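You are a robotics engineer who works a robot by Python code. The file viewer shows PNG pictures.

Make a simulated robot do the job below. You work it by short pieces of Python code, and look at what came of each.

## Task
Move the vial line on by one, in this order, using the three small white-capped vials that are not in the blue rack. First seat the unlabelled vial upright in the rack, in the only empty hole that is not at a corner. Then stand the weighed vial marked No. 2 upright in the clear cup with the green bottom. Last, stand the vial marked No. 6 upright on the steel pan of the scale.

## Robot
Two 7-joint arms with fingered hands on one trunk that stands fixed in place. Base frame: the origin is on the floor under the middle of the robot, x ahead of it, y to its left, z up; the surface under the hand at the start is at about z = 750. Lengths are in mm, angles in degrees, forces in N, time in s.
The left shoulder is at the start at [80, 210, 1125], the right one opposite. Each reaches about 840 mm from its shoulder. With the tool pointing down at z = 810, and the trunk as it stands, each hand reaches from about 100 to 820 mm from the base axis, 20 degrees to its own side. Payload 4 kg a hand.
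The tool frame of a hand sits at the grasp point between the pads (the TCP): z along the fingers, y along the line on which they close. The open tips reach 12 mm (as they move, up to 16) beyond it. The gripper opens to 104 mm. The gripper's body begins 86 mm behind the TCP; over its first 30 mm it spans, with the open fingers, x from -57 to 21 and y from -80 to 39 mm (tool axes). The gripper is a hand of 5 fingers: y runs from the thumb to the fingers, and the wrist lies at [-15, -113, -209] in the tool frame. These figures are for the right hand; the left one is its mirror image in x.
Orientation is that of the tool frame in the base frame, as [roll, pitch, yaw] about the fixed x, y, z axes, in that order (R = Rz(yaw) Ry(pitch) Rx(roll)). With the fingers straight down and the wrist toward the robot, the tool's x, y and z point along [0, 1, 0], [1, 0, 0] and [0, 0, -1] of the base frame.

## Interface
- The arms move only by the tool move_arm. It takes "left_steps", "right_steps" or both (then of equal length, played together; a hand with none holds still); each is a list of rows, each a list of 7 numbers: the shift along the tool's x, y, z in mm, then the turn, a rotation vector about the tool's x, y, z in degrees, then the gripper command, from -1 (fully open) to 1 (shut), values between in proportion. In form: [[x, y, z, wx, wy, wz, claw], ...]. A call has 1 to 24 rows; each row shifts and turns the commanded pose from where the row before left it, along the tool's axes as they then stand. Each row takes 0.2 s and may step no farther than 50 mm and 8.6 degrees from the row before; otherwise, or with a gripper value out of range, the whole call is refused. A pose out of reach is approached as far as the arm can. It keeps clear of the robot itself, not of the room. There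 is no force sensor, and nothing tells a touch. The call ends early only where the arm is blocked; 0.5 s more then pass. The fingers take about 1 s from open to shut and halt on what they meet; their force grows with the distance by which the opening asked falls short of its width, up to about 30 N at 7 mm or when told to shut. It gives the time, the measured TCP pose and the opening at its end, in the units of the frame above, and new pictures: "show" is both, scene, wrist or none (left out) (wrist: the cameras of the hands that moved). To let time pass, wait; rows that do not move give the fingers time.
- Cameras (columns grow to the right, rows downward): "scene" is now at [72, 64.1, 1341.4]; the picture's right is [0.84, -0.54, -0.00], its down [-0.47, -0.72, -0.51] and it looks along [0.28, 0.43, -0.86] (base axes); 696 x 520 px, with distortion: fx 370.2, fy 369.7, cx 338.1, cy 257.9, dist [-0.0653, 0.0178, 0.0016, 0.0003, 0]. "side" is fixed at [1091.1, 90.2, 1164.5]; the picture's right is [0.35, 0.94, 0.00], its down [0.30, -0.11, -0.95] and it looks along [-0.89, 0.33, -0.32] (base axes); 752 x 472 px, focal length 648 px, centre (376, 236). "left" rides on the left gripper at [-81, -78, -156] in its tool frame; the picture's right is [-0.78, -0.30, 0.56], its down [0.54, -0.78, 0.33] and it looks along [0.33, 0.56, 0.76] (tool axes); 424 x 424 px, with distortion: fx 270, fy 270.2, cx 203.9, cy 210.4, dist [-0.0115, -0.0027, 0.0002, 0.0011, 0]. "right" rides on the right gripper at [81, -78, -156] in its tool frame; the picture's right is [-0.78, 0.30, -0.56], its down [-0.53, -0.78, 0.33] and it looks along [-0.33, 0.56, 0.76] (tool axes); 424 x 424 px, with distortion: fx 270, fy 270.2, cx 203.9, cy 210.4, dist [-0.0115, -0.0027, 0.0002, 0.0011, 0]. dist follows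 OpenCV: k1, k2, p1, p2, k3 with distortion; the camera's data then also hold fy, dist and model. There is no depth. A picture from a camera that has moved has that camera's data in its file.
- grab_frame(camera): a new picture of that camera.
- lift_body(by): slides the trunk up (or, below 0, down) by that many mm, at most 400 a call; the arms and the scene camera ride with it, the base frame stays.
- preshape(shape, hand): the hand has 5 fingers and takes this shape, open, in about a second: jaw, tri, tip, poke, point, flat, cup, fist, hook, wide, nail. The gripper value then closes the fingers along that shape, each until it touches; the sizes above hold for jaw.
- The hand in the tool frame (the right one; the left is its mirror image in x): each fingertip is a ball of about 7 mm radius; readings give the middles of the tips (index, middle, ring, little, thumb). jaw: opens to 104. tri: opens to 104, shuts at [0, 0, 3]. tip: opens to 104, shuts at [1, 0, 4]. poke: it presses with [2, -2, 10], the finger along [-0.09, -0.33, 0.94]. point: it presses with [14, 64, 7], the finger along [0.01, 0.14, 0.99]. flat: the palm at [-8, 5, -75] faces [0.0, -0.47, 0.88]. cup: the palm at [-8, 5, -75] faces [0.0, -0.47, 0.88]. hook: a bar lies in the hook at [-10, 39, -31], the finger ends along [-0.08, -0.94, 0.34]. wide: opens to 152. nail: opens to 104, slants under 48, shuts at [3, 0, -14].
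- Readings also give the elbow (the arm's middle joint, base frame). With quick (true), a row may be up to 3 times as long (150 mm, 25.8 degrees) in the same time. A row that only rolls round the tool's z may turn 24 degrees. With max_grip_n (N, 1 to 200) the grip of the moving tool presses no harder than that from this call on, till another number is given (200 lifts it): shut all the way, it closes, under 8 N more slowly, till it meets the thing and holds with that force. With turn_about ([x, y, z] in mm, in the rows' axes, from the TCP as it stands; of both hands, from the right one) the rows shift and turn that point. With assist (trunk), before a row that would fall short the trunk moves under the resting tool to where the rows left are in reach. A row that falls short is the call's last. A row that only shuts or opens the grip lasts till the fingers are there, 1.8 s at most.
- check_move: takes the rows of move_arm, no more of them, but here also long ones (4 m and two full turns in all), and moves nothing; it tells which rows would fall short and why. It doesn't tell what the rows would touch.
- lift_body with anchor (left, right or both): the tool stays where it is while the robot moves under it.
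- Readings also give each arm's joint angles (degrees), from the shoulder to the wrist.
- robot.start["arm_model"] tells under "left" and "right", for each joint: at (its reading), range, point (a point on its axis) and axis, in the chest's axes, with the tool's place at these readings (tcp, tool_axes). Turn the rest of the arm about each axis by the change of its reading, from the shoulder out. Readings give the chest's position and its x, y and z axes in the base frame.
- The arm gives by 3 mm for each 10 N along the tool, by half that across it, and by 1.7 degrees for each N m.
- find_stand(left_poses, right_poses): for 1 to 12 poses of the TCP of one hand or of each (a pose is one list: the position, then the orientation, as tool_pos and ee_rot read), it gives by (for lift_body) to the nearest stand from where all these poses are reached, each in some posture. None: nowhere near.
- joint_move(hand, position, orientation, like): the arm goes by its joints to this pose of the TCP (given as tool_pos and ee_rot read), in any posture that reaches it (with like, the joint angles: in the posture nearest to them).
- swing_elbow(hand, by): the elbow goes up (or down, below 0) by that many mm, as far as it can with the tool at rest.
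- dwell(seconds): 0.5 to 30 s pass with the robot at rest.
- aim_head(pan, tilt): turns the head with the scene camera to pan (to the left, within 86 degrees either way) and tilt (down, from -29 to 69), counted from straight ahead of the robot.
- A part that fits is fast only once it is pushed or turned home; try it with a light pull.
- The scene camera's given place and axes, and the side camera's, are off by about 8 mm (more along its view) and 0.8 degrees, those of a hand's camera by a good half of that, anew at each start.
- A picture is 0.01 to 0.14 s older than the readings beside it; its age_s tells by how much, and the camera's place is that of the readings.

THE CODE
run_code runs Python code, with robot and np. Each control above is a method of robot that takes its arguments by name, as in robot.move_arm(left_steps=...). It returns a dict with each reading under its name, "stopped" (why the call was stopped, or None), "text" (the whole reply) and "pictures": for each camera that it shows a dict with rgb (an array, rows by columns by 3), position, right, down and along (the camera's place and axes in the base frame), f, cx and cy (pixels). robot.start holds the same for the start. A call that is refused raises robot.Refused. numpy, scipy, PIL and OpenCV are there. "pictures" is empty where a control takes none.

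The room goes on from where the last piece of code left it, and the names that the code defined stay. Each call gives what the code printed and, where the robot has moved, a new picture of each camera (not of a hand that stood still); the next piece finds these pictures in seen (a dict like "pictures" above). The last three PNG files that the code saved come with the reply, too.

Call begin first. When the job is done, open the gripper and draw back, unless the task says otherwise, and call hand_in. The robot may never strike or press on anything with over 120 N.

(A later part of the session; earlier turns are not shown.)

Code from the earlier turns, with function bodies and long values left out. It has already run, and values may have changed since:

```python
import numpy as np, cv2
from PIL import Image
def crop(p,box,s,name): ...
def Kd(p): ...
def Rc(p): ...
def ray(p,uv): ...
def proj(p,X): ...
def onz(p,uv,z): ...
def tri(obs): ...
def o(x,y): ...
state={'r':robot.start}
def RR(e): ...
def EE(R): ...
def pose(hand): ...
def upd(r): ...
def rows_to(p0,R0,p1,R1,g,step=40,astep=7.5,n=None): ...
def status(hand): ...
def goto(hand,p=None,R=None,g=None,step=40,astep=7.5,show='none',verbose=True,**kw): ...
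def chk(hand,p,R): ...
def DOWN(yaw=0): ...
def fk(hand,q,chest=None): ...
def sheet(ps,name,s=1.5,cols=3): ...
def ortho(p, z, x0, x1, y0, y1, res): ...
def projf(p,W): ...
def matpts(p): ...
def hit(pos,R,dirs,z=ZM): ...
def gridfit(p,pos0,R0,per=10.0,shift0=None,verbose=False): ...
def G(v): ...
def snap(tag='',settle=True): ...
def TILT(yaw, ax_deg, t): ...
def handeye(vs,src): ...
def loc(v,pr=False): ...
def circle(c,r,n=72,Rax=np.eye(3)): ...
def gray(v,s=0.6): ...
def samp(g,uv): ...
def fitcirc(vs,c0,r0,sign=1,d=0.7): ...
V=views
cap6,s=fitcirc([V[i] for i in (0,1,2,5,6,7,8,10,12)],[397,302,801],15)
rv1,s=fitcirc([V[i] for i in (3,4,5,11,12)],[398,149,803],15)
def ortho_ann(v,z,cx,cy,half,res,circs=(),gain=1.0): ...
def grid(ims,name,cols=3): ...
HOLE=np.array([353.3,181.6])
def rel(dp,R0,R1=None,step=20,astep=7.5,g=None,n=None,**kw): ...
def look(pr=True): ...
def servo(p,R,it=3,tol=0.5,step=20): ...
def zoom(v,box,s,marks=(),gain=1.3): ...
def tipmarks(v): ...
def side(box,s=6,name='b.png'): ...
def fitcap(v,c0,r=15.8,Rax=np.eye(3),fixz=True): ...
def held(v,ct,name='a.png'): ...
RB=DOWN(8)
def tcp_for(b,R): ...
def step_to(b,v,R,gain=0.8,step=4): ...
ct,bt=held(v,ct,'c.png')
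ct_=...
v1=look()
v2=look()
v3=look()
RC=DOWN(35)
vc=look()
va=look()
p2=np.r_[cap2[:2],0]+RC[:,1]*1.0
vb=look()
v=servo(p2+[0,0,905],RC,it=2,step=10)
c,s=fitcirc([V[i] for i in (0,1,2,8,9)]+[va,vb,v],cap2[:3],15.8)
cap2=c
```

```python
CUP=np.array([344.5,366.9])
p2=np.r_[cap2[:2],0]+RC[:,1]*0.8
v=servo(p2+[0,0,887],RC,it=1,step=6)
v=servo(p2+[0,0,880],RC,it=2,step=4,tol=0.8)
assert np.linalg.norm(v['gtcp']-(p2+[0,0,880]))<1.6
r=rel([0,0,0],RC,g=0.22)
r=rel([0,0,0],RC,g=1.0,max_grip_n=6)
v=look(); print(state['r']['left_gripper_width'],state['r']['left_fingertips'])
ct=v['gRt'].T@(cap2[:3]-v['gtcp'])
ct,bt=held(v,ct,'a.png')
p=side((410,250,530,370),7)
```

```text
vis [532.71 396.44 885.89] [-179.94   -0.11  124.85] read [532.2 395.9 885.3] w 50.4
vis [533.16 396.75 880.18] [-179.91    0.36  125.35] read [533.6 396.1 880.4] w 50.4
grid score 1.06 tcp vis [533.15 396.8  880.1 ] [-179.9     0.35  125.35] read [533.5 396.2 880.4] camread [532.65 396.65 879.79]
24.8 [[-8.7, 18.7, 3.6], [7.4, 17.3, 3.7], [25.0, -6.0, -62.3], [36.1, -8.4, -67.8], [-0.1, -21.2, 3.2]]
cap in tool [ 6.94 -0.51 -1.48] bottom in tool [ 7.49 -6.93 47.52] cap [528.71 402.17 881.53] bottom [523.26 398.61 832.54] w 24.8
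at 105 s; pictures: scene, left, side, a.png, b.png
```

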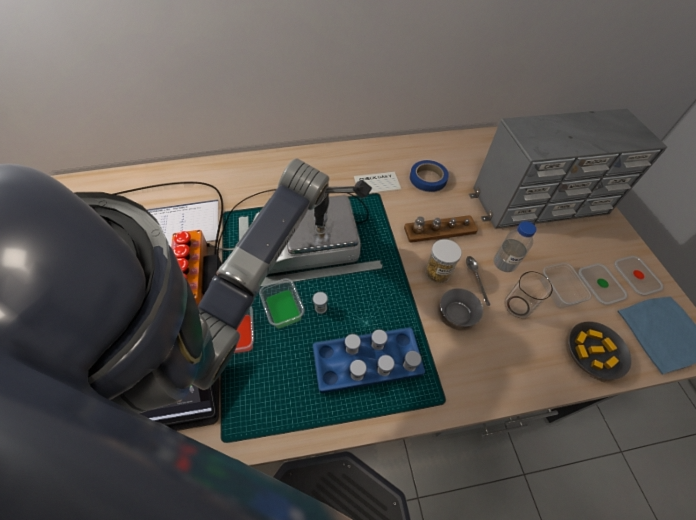

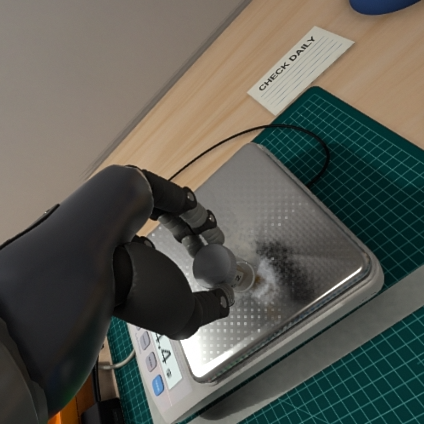

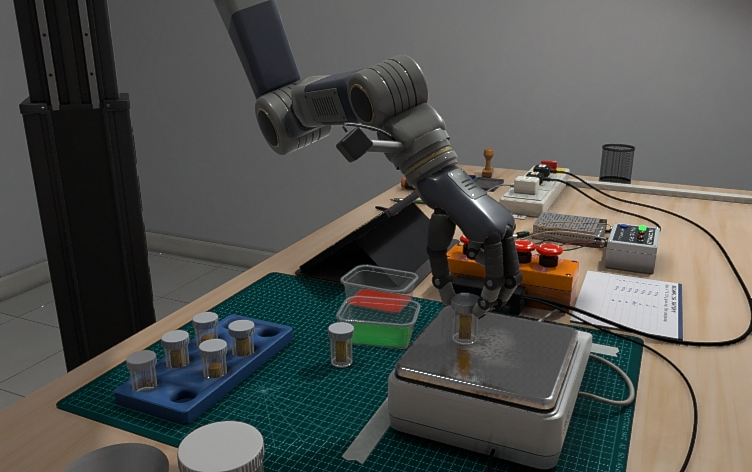

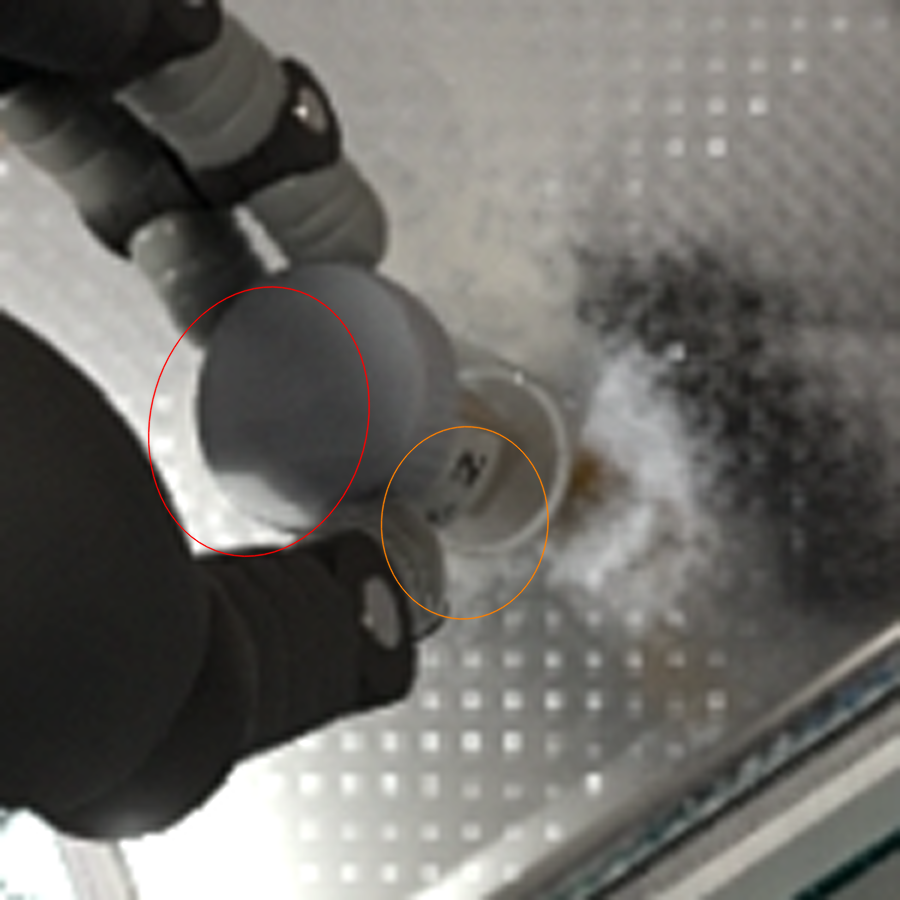

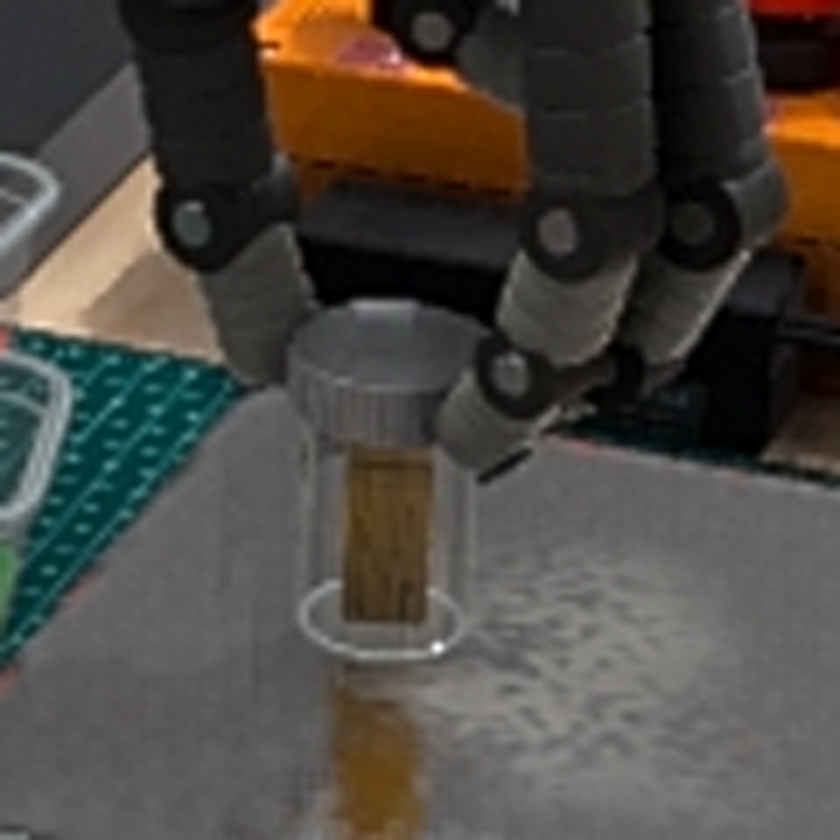

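```python
r=rel([0,0,12],v['gRt'],step=4)
r=rel([0,0,28],v['gRt'],step=10)
print(state['r']['left_gripper_width'])
off=np.array([0.3,-0.8,48.0])
goto('left',tcp_for(np.r_[CUP,872],RC),RC,step=20)
v=servo(tcp_for(np.r_[CUP,830],RC),RC,it=1,step=10)
ct,bt=held(v,np.array([0.2,-1,-1.5]),'a.png')
p=side((320,220,470,380))
```

```text
24.4
t 109.5 left [343.5, 368.2, 921.1] [179.9, 0.0, 124.9] w 24.4 q [73.9, -16.4, -33.3, 121.3, -3.1, -70.6, -9.8] elb [37.8, 117.2, 1022.1] chest z 1305.2
vis [346.63 365.94 877.42] [179.87   0.01 124.77] read [345.5 366.5 876.3] w 24.5
cap in tool [ 0.97 -1.38 -1.5 ] bottom in tool [ 1.45 -0.78 47.5 ] cap [344.94 365.95 878.92] bottom [345.25 366.74 829.92] w 24.5
at 112 s; pictures: scene, left, side, a.png, b.png
```

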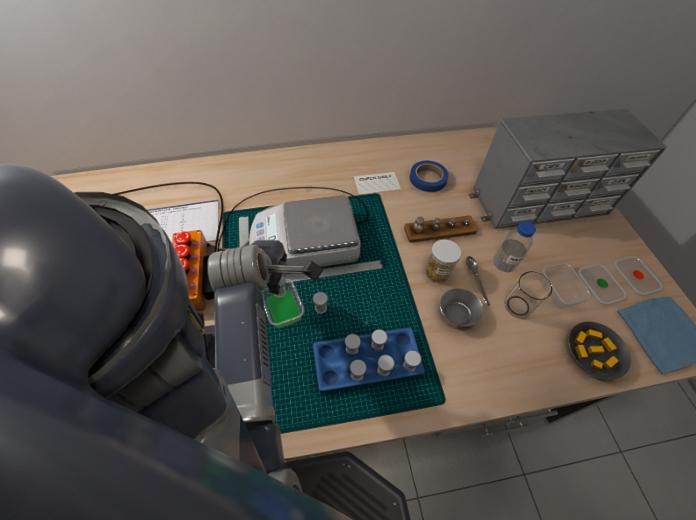

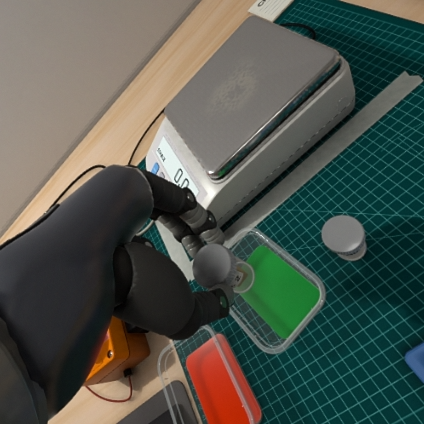

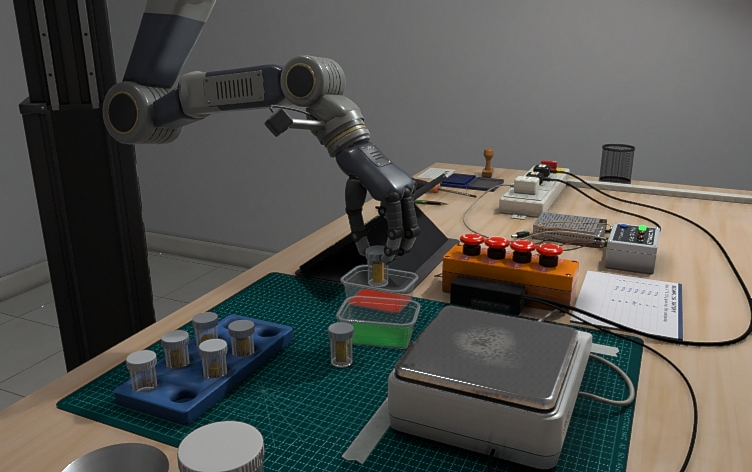

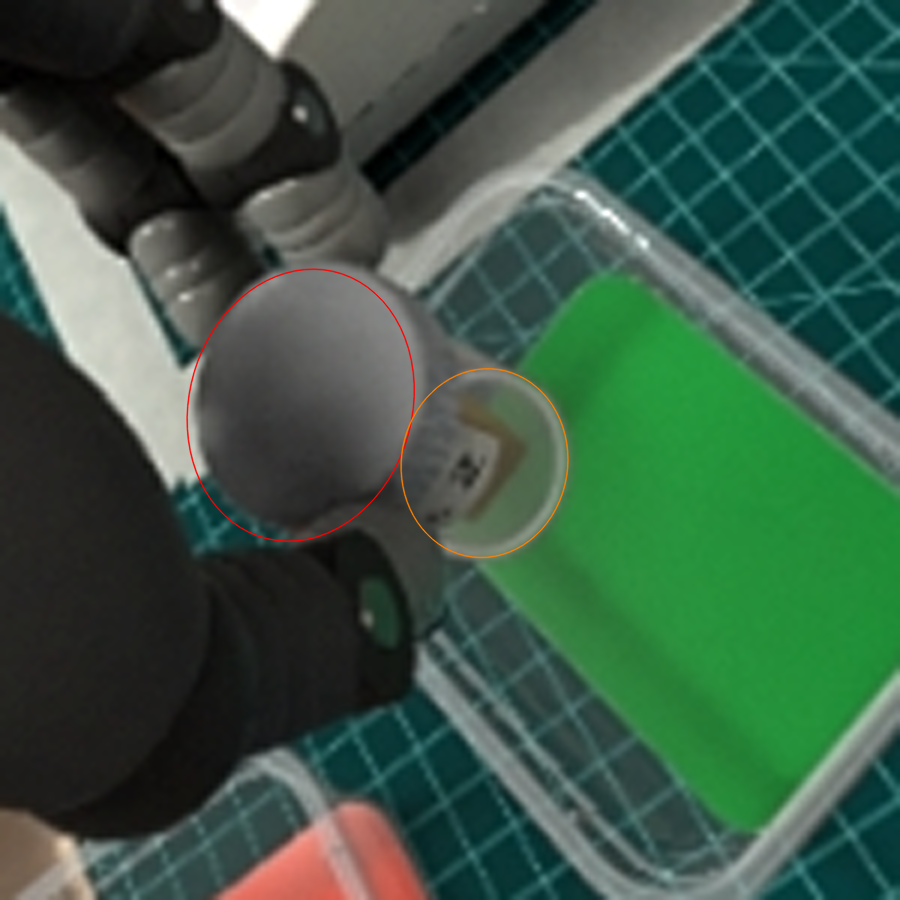

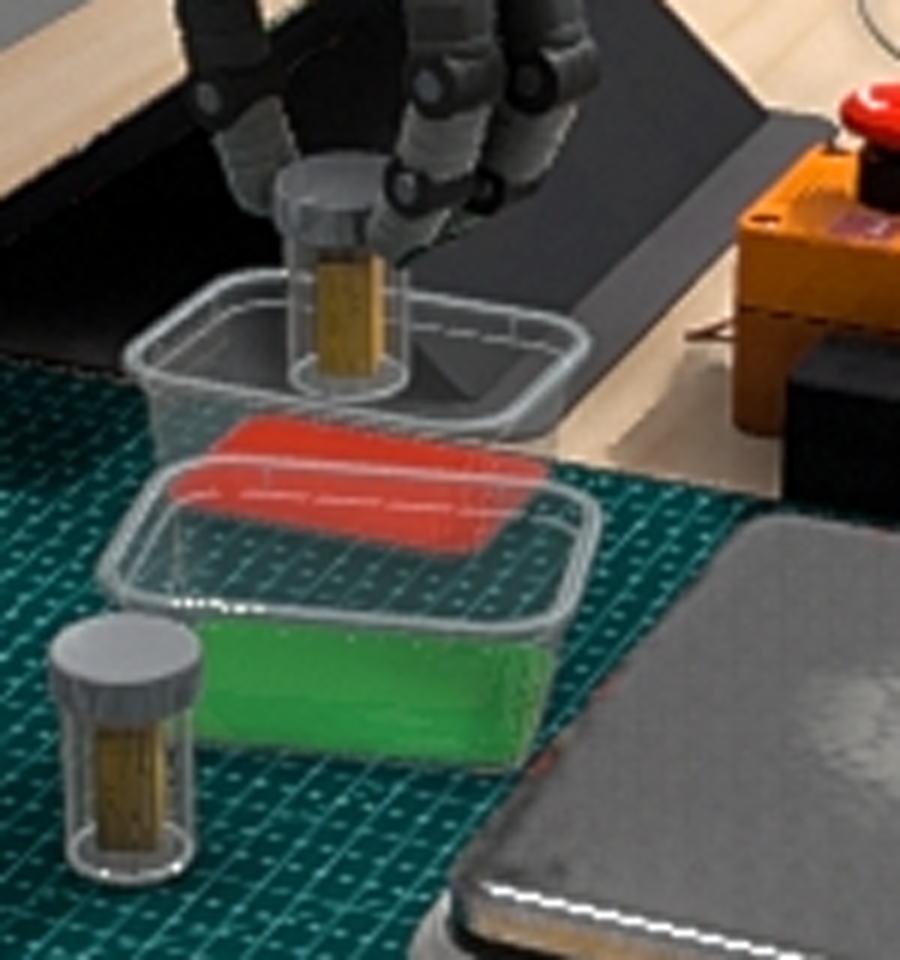

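```python
off=np.array([0.6,-0.8,48.2])   # cap top 1.5 above the TCP, vial 49.7 long
v=step_to(np.r_[CUP,790],v,RC,step=10)
v=step_to(np.r_[CUP,762],v,RC,step=7)
v=step_to(np.r_[CUP,756.5],v,RC,step=2.5)
ct,bt=held(v,np.array([0.2,-1,-1.5]),'c.png')
v=step_to(np.r_[CUP,753.7],v,RC,step=1.2,gain=0)
ct,bt=held(v,np.array([0.2,-1,-1.5]),'a.png')
p=side((320,250,470,380))
```

```text
bottom [344.96 366.74 788.56] tcp [345.94 366.65 836.76] [179.95  -0.04 125.27] read [345.2 365.5 838.4] w 25.2
bottom [343.59 367.68 762.1 ] tcp [344.59 367.59 810.3 ] [179.95  -0.06 125.29] read [343.4 367.4 810.3] w 25.2
bottom [344.22 367.21 757.19] tcp [345.21 367.14 805.39] [179.96  -0.04 125.27] read [345.  367.  804.9] w 25.1
cap in tool [ 0.76 -1.68 -1.5 ] bottom in tool [ 0.8 -0.9 47.5] cap [343.4  366.79 806.89] bottom [344.02 367.31 757.89] w 25.1
bottom [344.82 366.49 753.48] tcp [345.8  366.38 801.68] [179.93  -0.06 125.28] read [344.9 367.1 800.9] w 25.1
cap in tool [ 0.4  -1.67 -1.5 ] bottom in tool [ 0.52 -0.78 47.5 ] cap [344.2  365.74 803.17] bottom [344.88 366.43 754.17] w 25.1
at 119 s; pictures: scene, left, side, c.png, a.png, b.png
```

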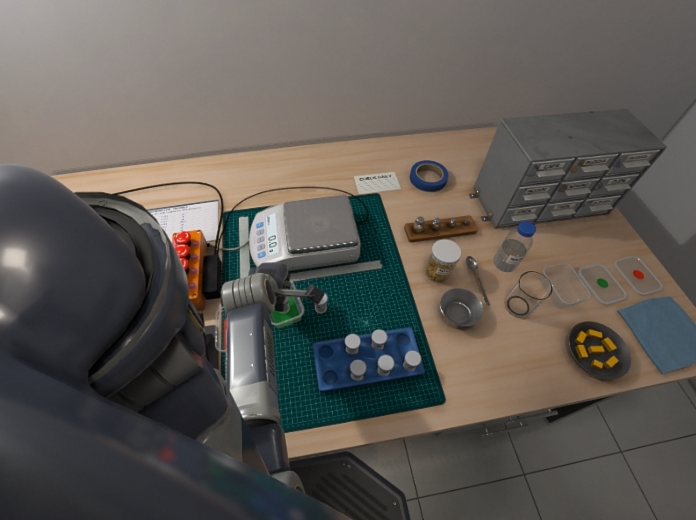

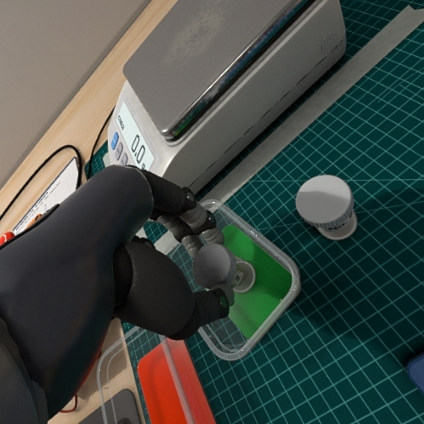

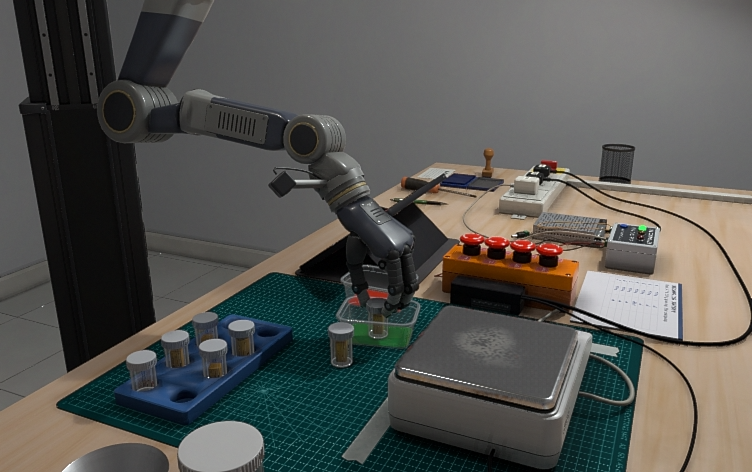

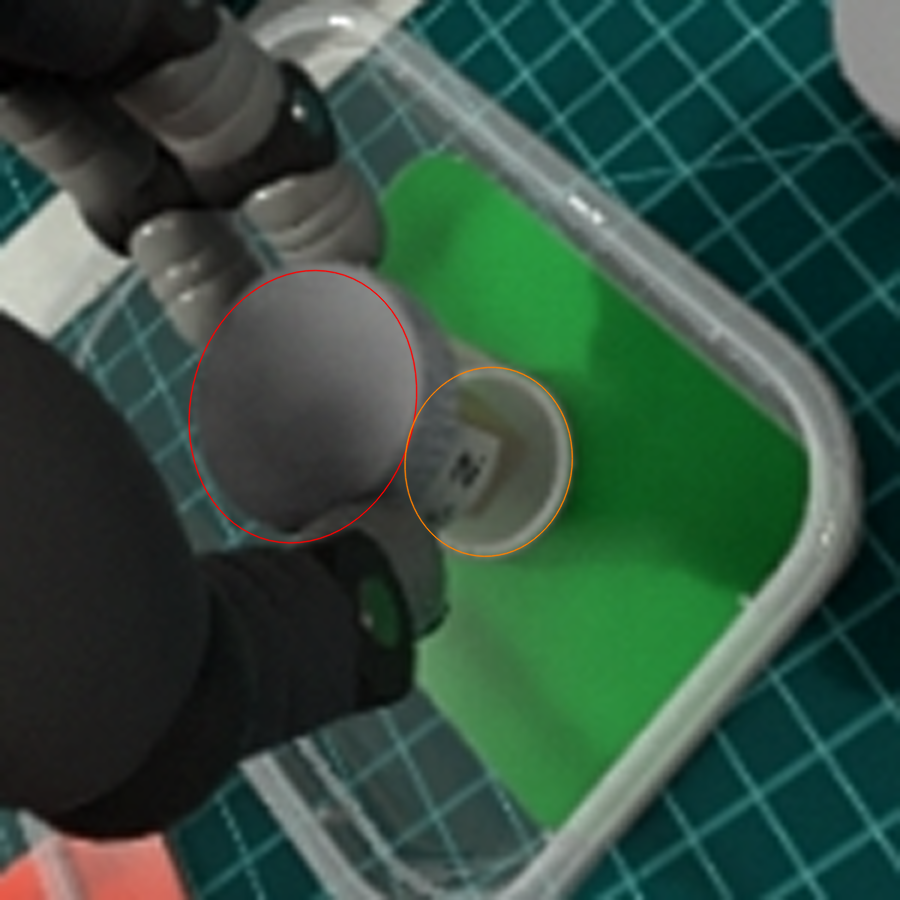

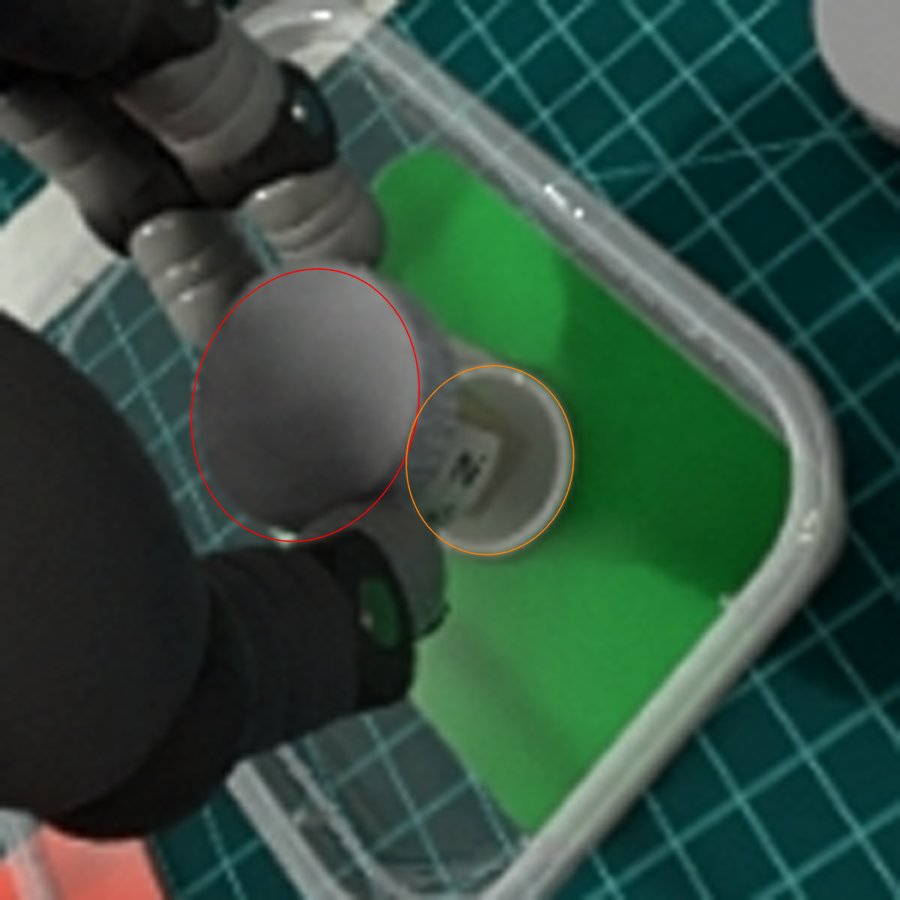

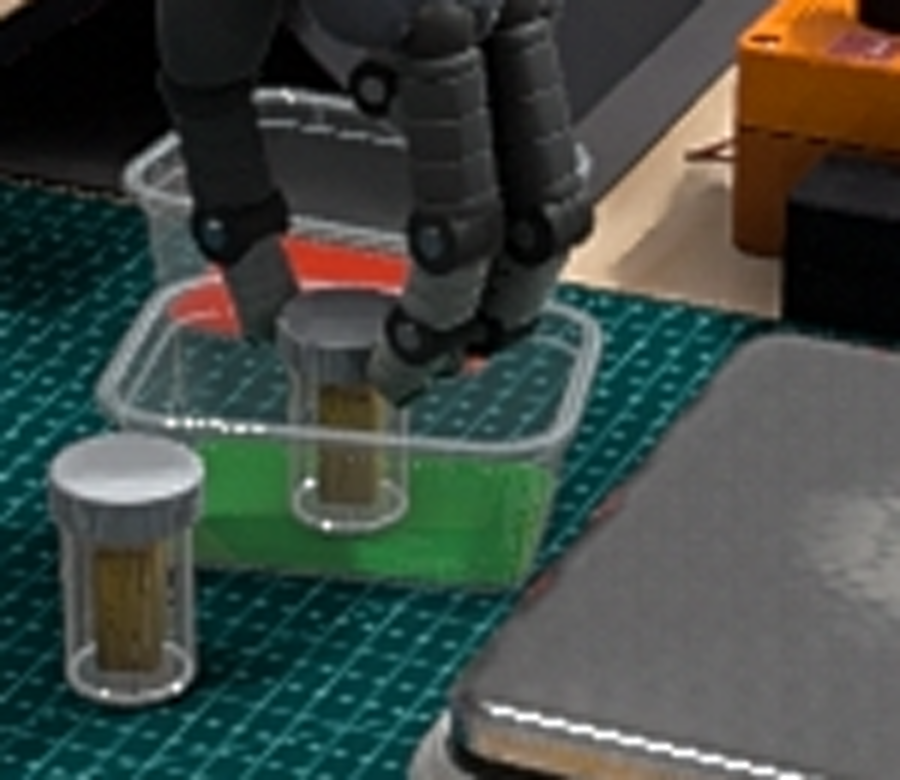

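```python
r=rel([0,0,-0.4],RC)
r=rel([0,0,0],RC,g=0.18)
v=look(); print(state['r']['left_gripper_width'],state['r']['left_fingertips'])
assert state['r']['left_gripper_width']>38
r=rel([0,0,24],v['gRt'],step=6)
v1=look()
r=rel([0,0,50],v['gRt'],step=20)
v2=look()
RD=DOWN(20)
goto('left',np.r_[cap6[:2],870]+RD[:,1]*0.8,RD,step=30,astep=6,g=0.0)
v3=look()
print('No2',fitcirc([v1,v2],np.r_[CUP,803.6],15.8))
c,s=fitcirc([v1,v2,v3],cap6[:3],15.8);print('No6',c,s,cap6)
p=side((320,250,470,380))
Image.fromarray(ortho_ann(v2,832,545,400,120,0.3,[((545,405),2)],1.3)).save('a.png')
```

```text
grid score 0.88 tcp vis [345.79 366.37 801.63] [179.94  -0.06 125.27] read [344.8 367.1 800.9] camread [346.11 365.39 800.92]
41.9 [[-9.4, 28.2, 3.1], [7.7, 27.8, 4.0], [25.2, -6.8, -55.8], [36.1, -7.7, -61.6], [0.6, -29.7, 3.2]]
grid score 0.95 tcp vis [345.98 367.08 825.62] [179.95  -0.04 125.27] read [345.7 366.6 825.3] camread [346.78 365.88 824.41]
grid score 1.05 tcp vis [344.02 366.97 876.27] [179.93  -0.05 125.27] read [343.1 367.3 876.8] camread [343.82 367.4  876.22]
t 125.0 left [397.1, 295.9, 867.2] [-179.8, -0.1, 109.7] w 51.4 q [69.0, -17.0, -41.3, 110.0, -3.9, -60.7, -12.2] elb [29.5, 121.1, 1020.0] chest z 1305.2
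grid score 1.09 tcp vis [397.93 296.23 869.09] [-179.95   -0.    109.71] read [396.9 296.1 867.6] camread [398.92 296.71 868.14]
No2 (array([344.99, 364.52, 805.25,  15.61]), np.float64(0.7176613807678223))
No6 [395.71 297.24 801.99  15.86] 0.8179230690002441 [395.79 297.4  801.85  15.98]
at 126 s; pictures: scene, left, side, b.png, a.png
```

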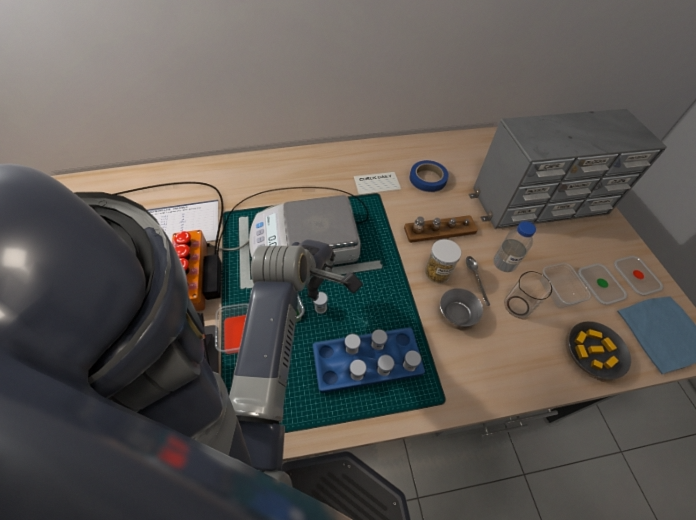

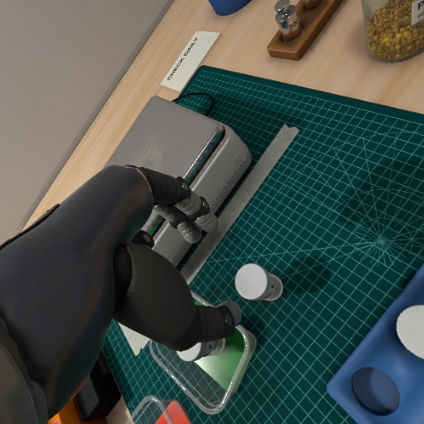

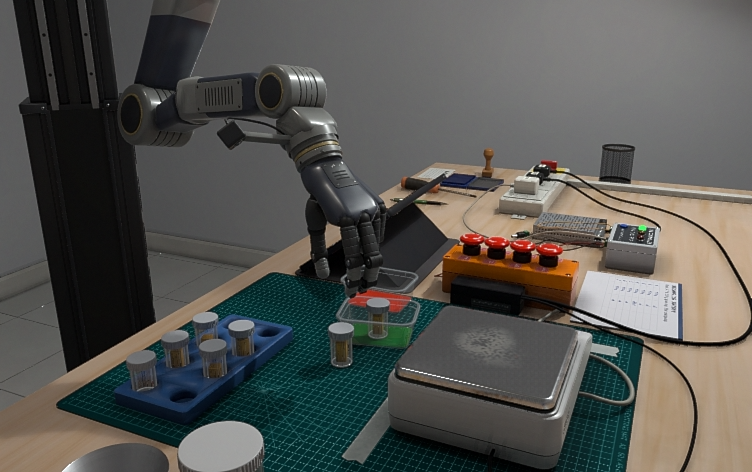

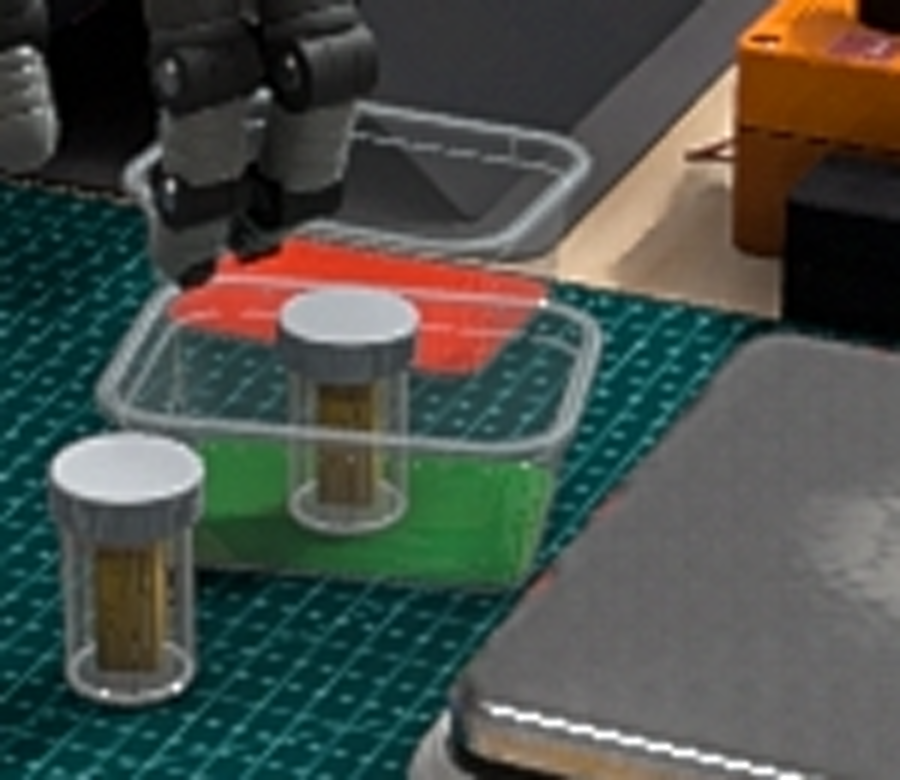

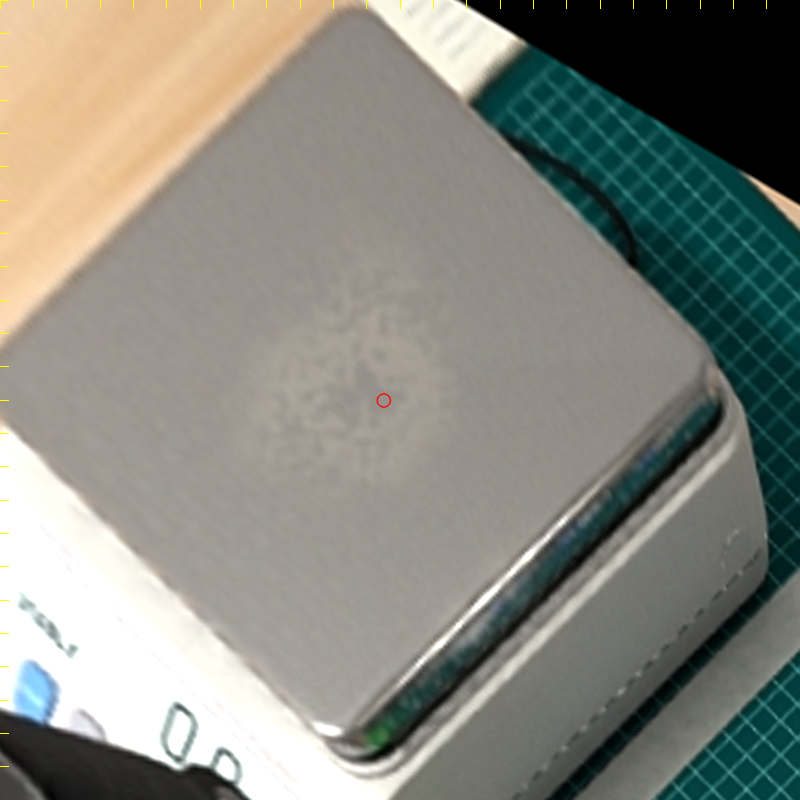

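```python
PAN=np.array([551.,414.])
p6=np.r_[cap6[:2],0]+RD[:,1]*0.8
v=servo(p6+[0,0,822],RD,it=2,step=12,tol=1.0)
v=servo(p6+[0,0,807],RD,it=1,step=6)
v=servo(p6+[0,0,800.3],RD,it=2,step=4,tol=0.8)
assert np.linalg.norm(v['gtcp']-(p6+[0,0,800.3]))<1.6
r=rel([0,0,0],RD,g=0.22)
r=rel([0,0,0],RD,g=1.0,max_grip_n=6)
v=look(); print(state['r']['left_gripper_width'],state['r']['left_fingertips'])
ct=v['gRt'].T@(cap6[:3]-v['gtcp']); print(ct)
ct,bt=held(v,ct,'a.png')
p=side((290,270,410,390),7)
```

```text
vis [397.27 297.82 821.91] [-179.89   -0.06  110.19] read [397.3 298.6 821.9] w 51.4
vis [397.26 296.83 806.93] [179.67  -0.25 109.68] read [396.4 295.9 806.1] w 51.4
vis [396.91 297.3  800.  ] [-179.87    0.21  109.68] read [395.7 298.6 799.7] w 51.4
grid score 0.96 tcp vis [396.88 297.27 799.96] [-179.86    0.21  109.69] read [395.6 298.6 799.7] camread [397.48 296.04 797.63]
24.7 [[-8.8, 17.6, 3.3], [7.7, 18.9, 3.7], [25.1, -7.1, -64.2], [36.2, -6.4, -68.5], [0.6, -20.7, 2.8]]
[ 0.48 -0.99 -1.9 ]
cap in tool [ 0.68 -0.63 -1.9 ] bottom in tool [ 0.03 -0.49 47.1 ] cap [396.06 297.71 801.85] bottom [396.36 296.93 752.85] w 24.7
at 136 s; pictures: scene, left, side, a.png, b.png
```

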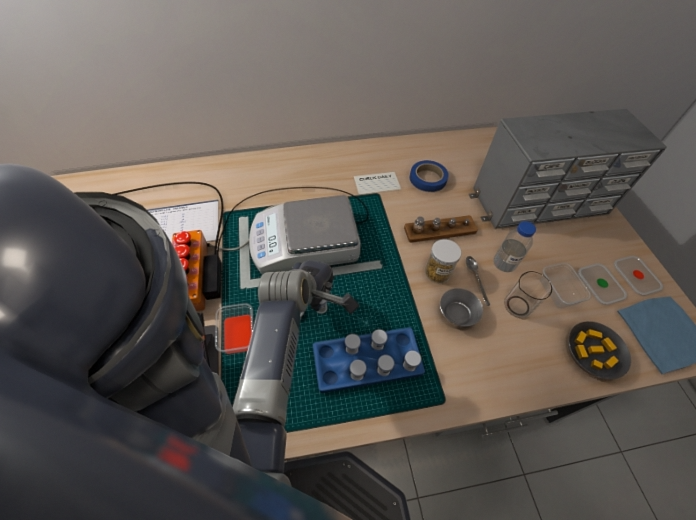

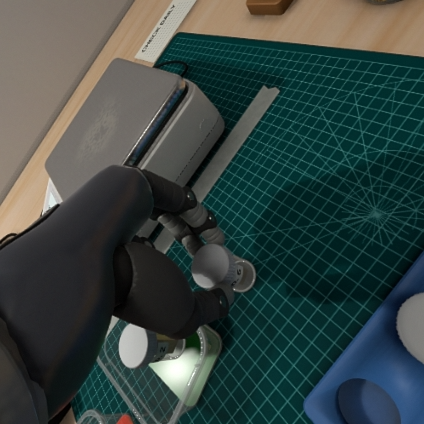

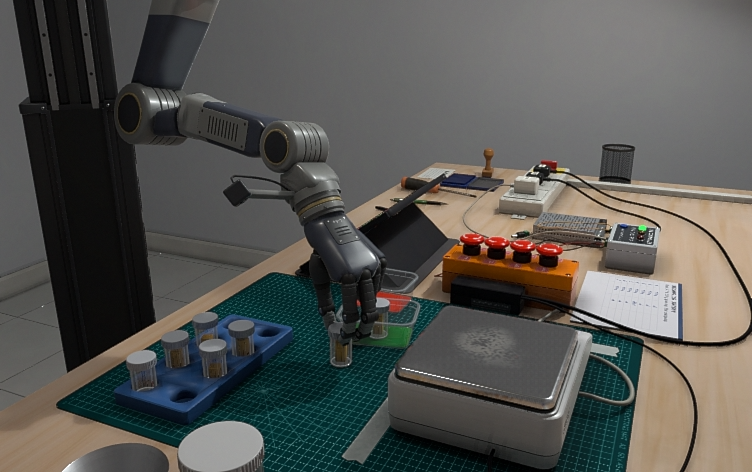

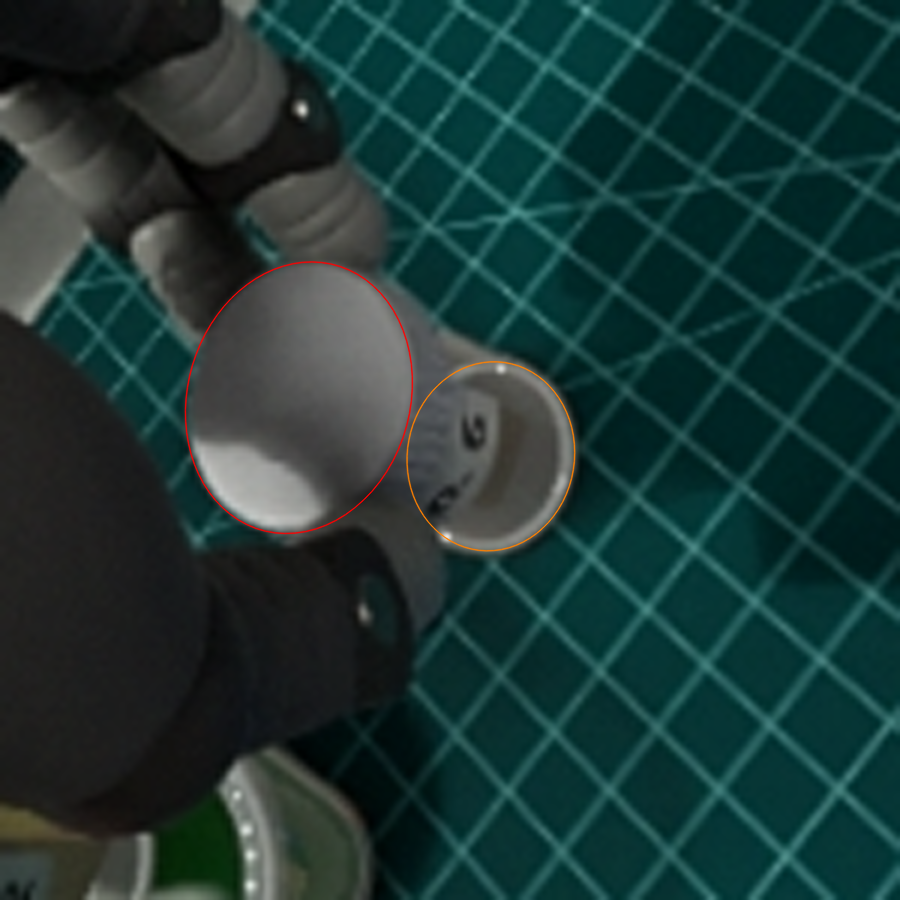

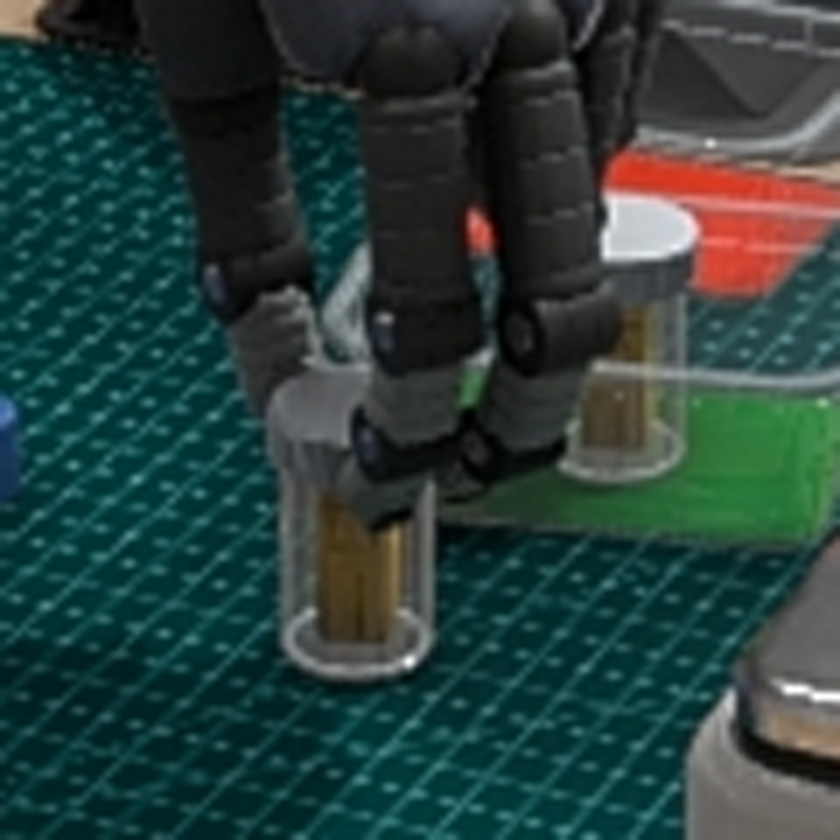

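```python
r=rel([0,0,15],v['gRt'],step=5)
r=rel([0,0,105],v['gRt'],step=18)
print(state['r']['left_gripper_width'],state['r']['left_tool_pos'])
assert state['r']['left_gripper_width']>20
off=np.array([0.3,-0.7,47.8])
goto('left',tcp_for(np.r_[PAN,872],RD),RD,step=20)
v=servo(tcp_for(np.r_[PAN,850],RD),RD,it=1,step=8)
v=step_to(np.r_[PAN,837],v,RD,step=4)
ct_,bt_=held(v,ct,'a.png')
p=side((420,250,560,390),6)
```

```text
24.4 [396.7, 294.7, 919.6]
t 141.7 left [551.6, 416.6, 920.6] [-180.0, -0.2, 110.0] w 24.3 q [55.9, 33.0, -44.3, 79.3, 16.9, -66.4, 9.5] elb [153.8, 342.6, 1047.5] chest z 1304.8
vis [549.59 413.25 897.5 ] [179.95  -0.22 110.1 ] read [548.7 413.9 897.8] w 24.3
bottom [550.68 413.11 837.82] tcp [551.46 412.87 885.62] [179.94  -0.23 110.11] read [550.9 413.7 885.9] w 24.3
cap in tool [ 0.88 -0.76 -1.9 ] bottom in tool [ 0.58 -0.64 47.1 ] cap [550.43 413.43 887.52] bottom [550.64 413.39 838.52] w 24.3
at 146 s; pictures: scene, left, side, a.png, b.png
```

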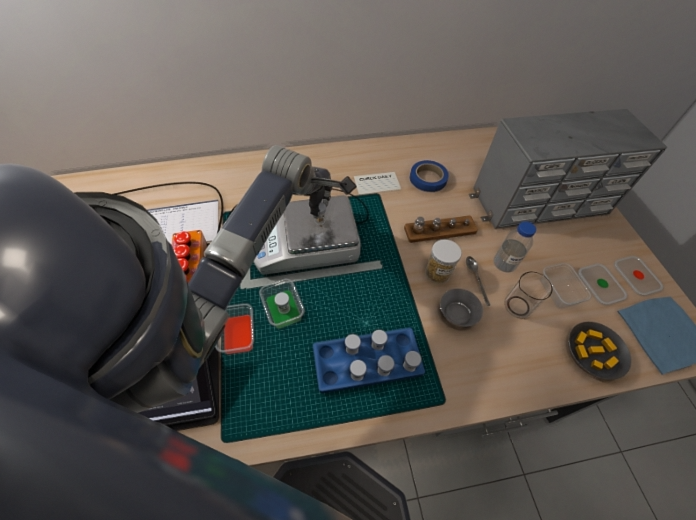

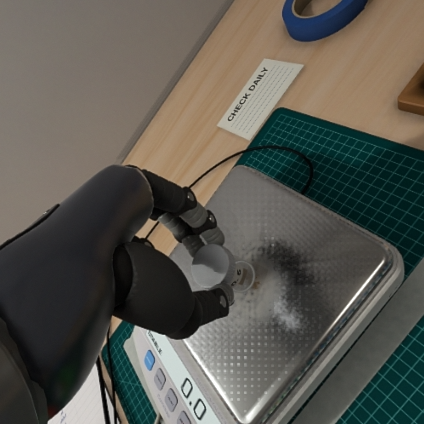

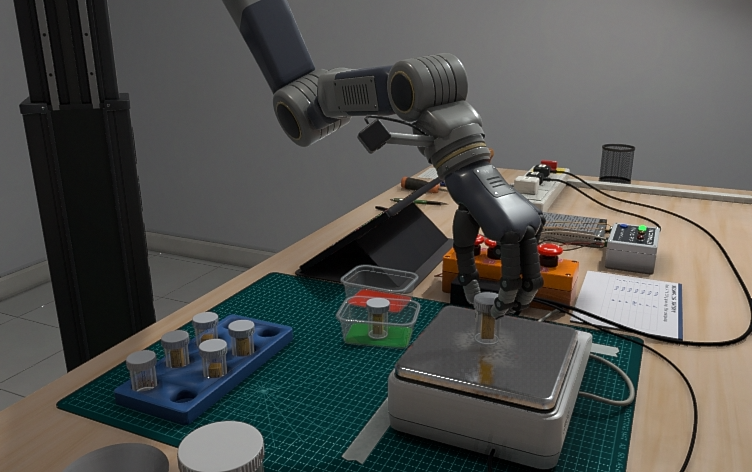

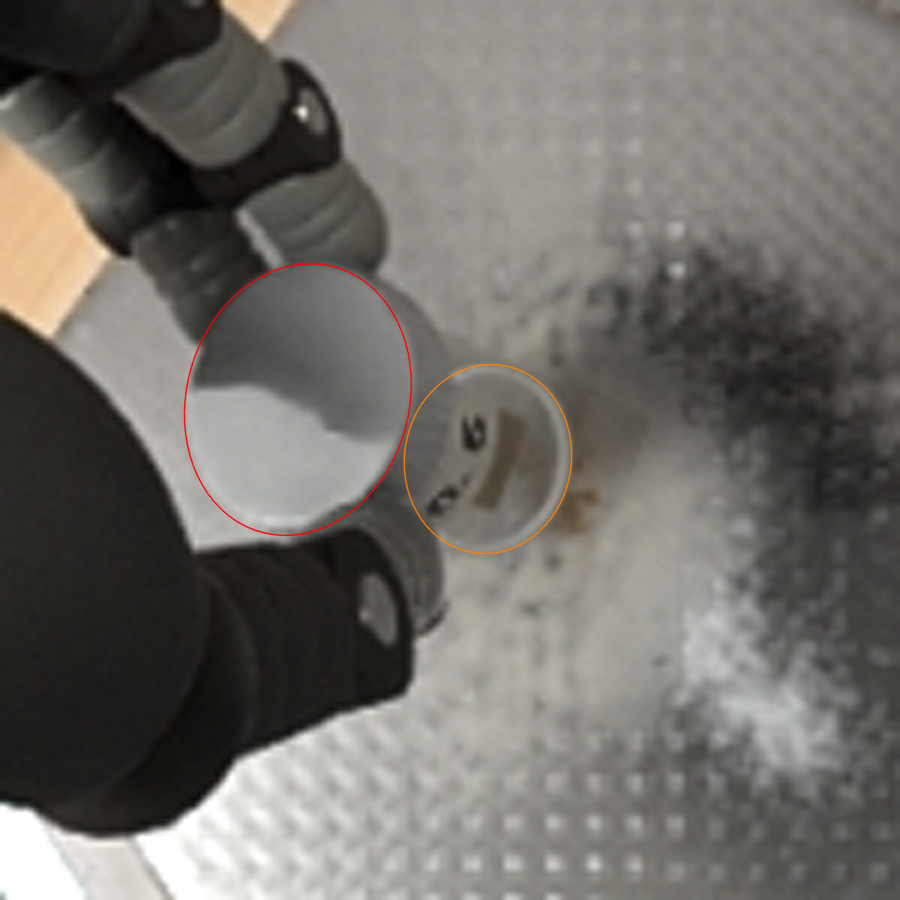

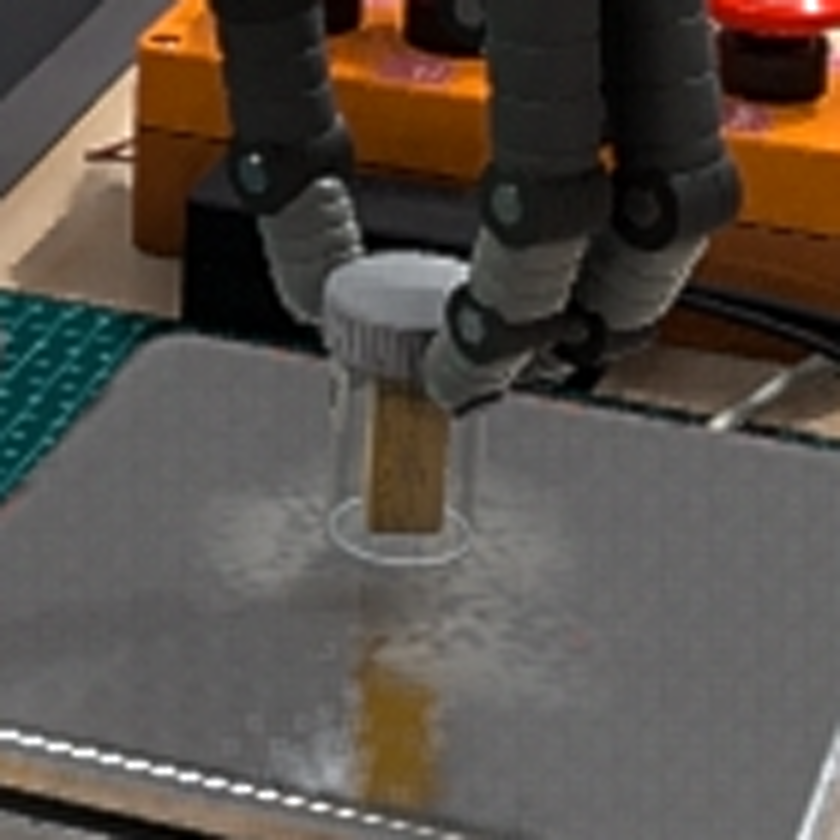

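```python
ims=[]
for z in (834.5,832.8,831.9):
    v=step_to(np.r_[PAN,z],v,RD,step=1.2,gain=0)
    ims.append(zoom(v,(130,230,290,424),3,gain=1.0))
grid(ims,'a.png')
```

```text
bottom [551.35 413.11 834.35] tcp [552.13 412.87 882.15] [179.95  -0.23 110.11] read [551.  414.3 881.2] w 24.3
bottom [551.16 413.04 832.64] tcp [551.95 412.81 880.44] [179.96  -0.22 110.11] read [551.4 413.7 879.7] w 24.3
bottom [551.66 414.09 831.9 ] tcp [552.44 413.85 879.7 ] [179.94  -0.23 110.11] read [551.4 414.8 878.4] w 24.3
at 150 s; pictures: scene, left, side, a.png
```

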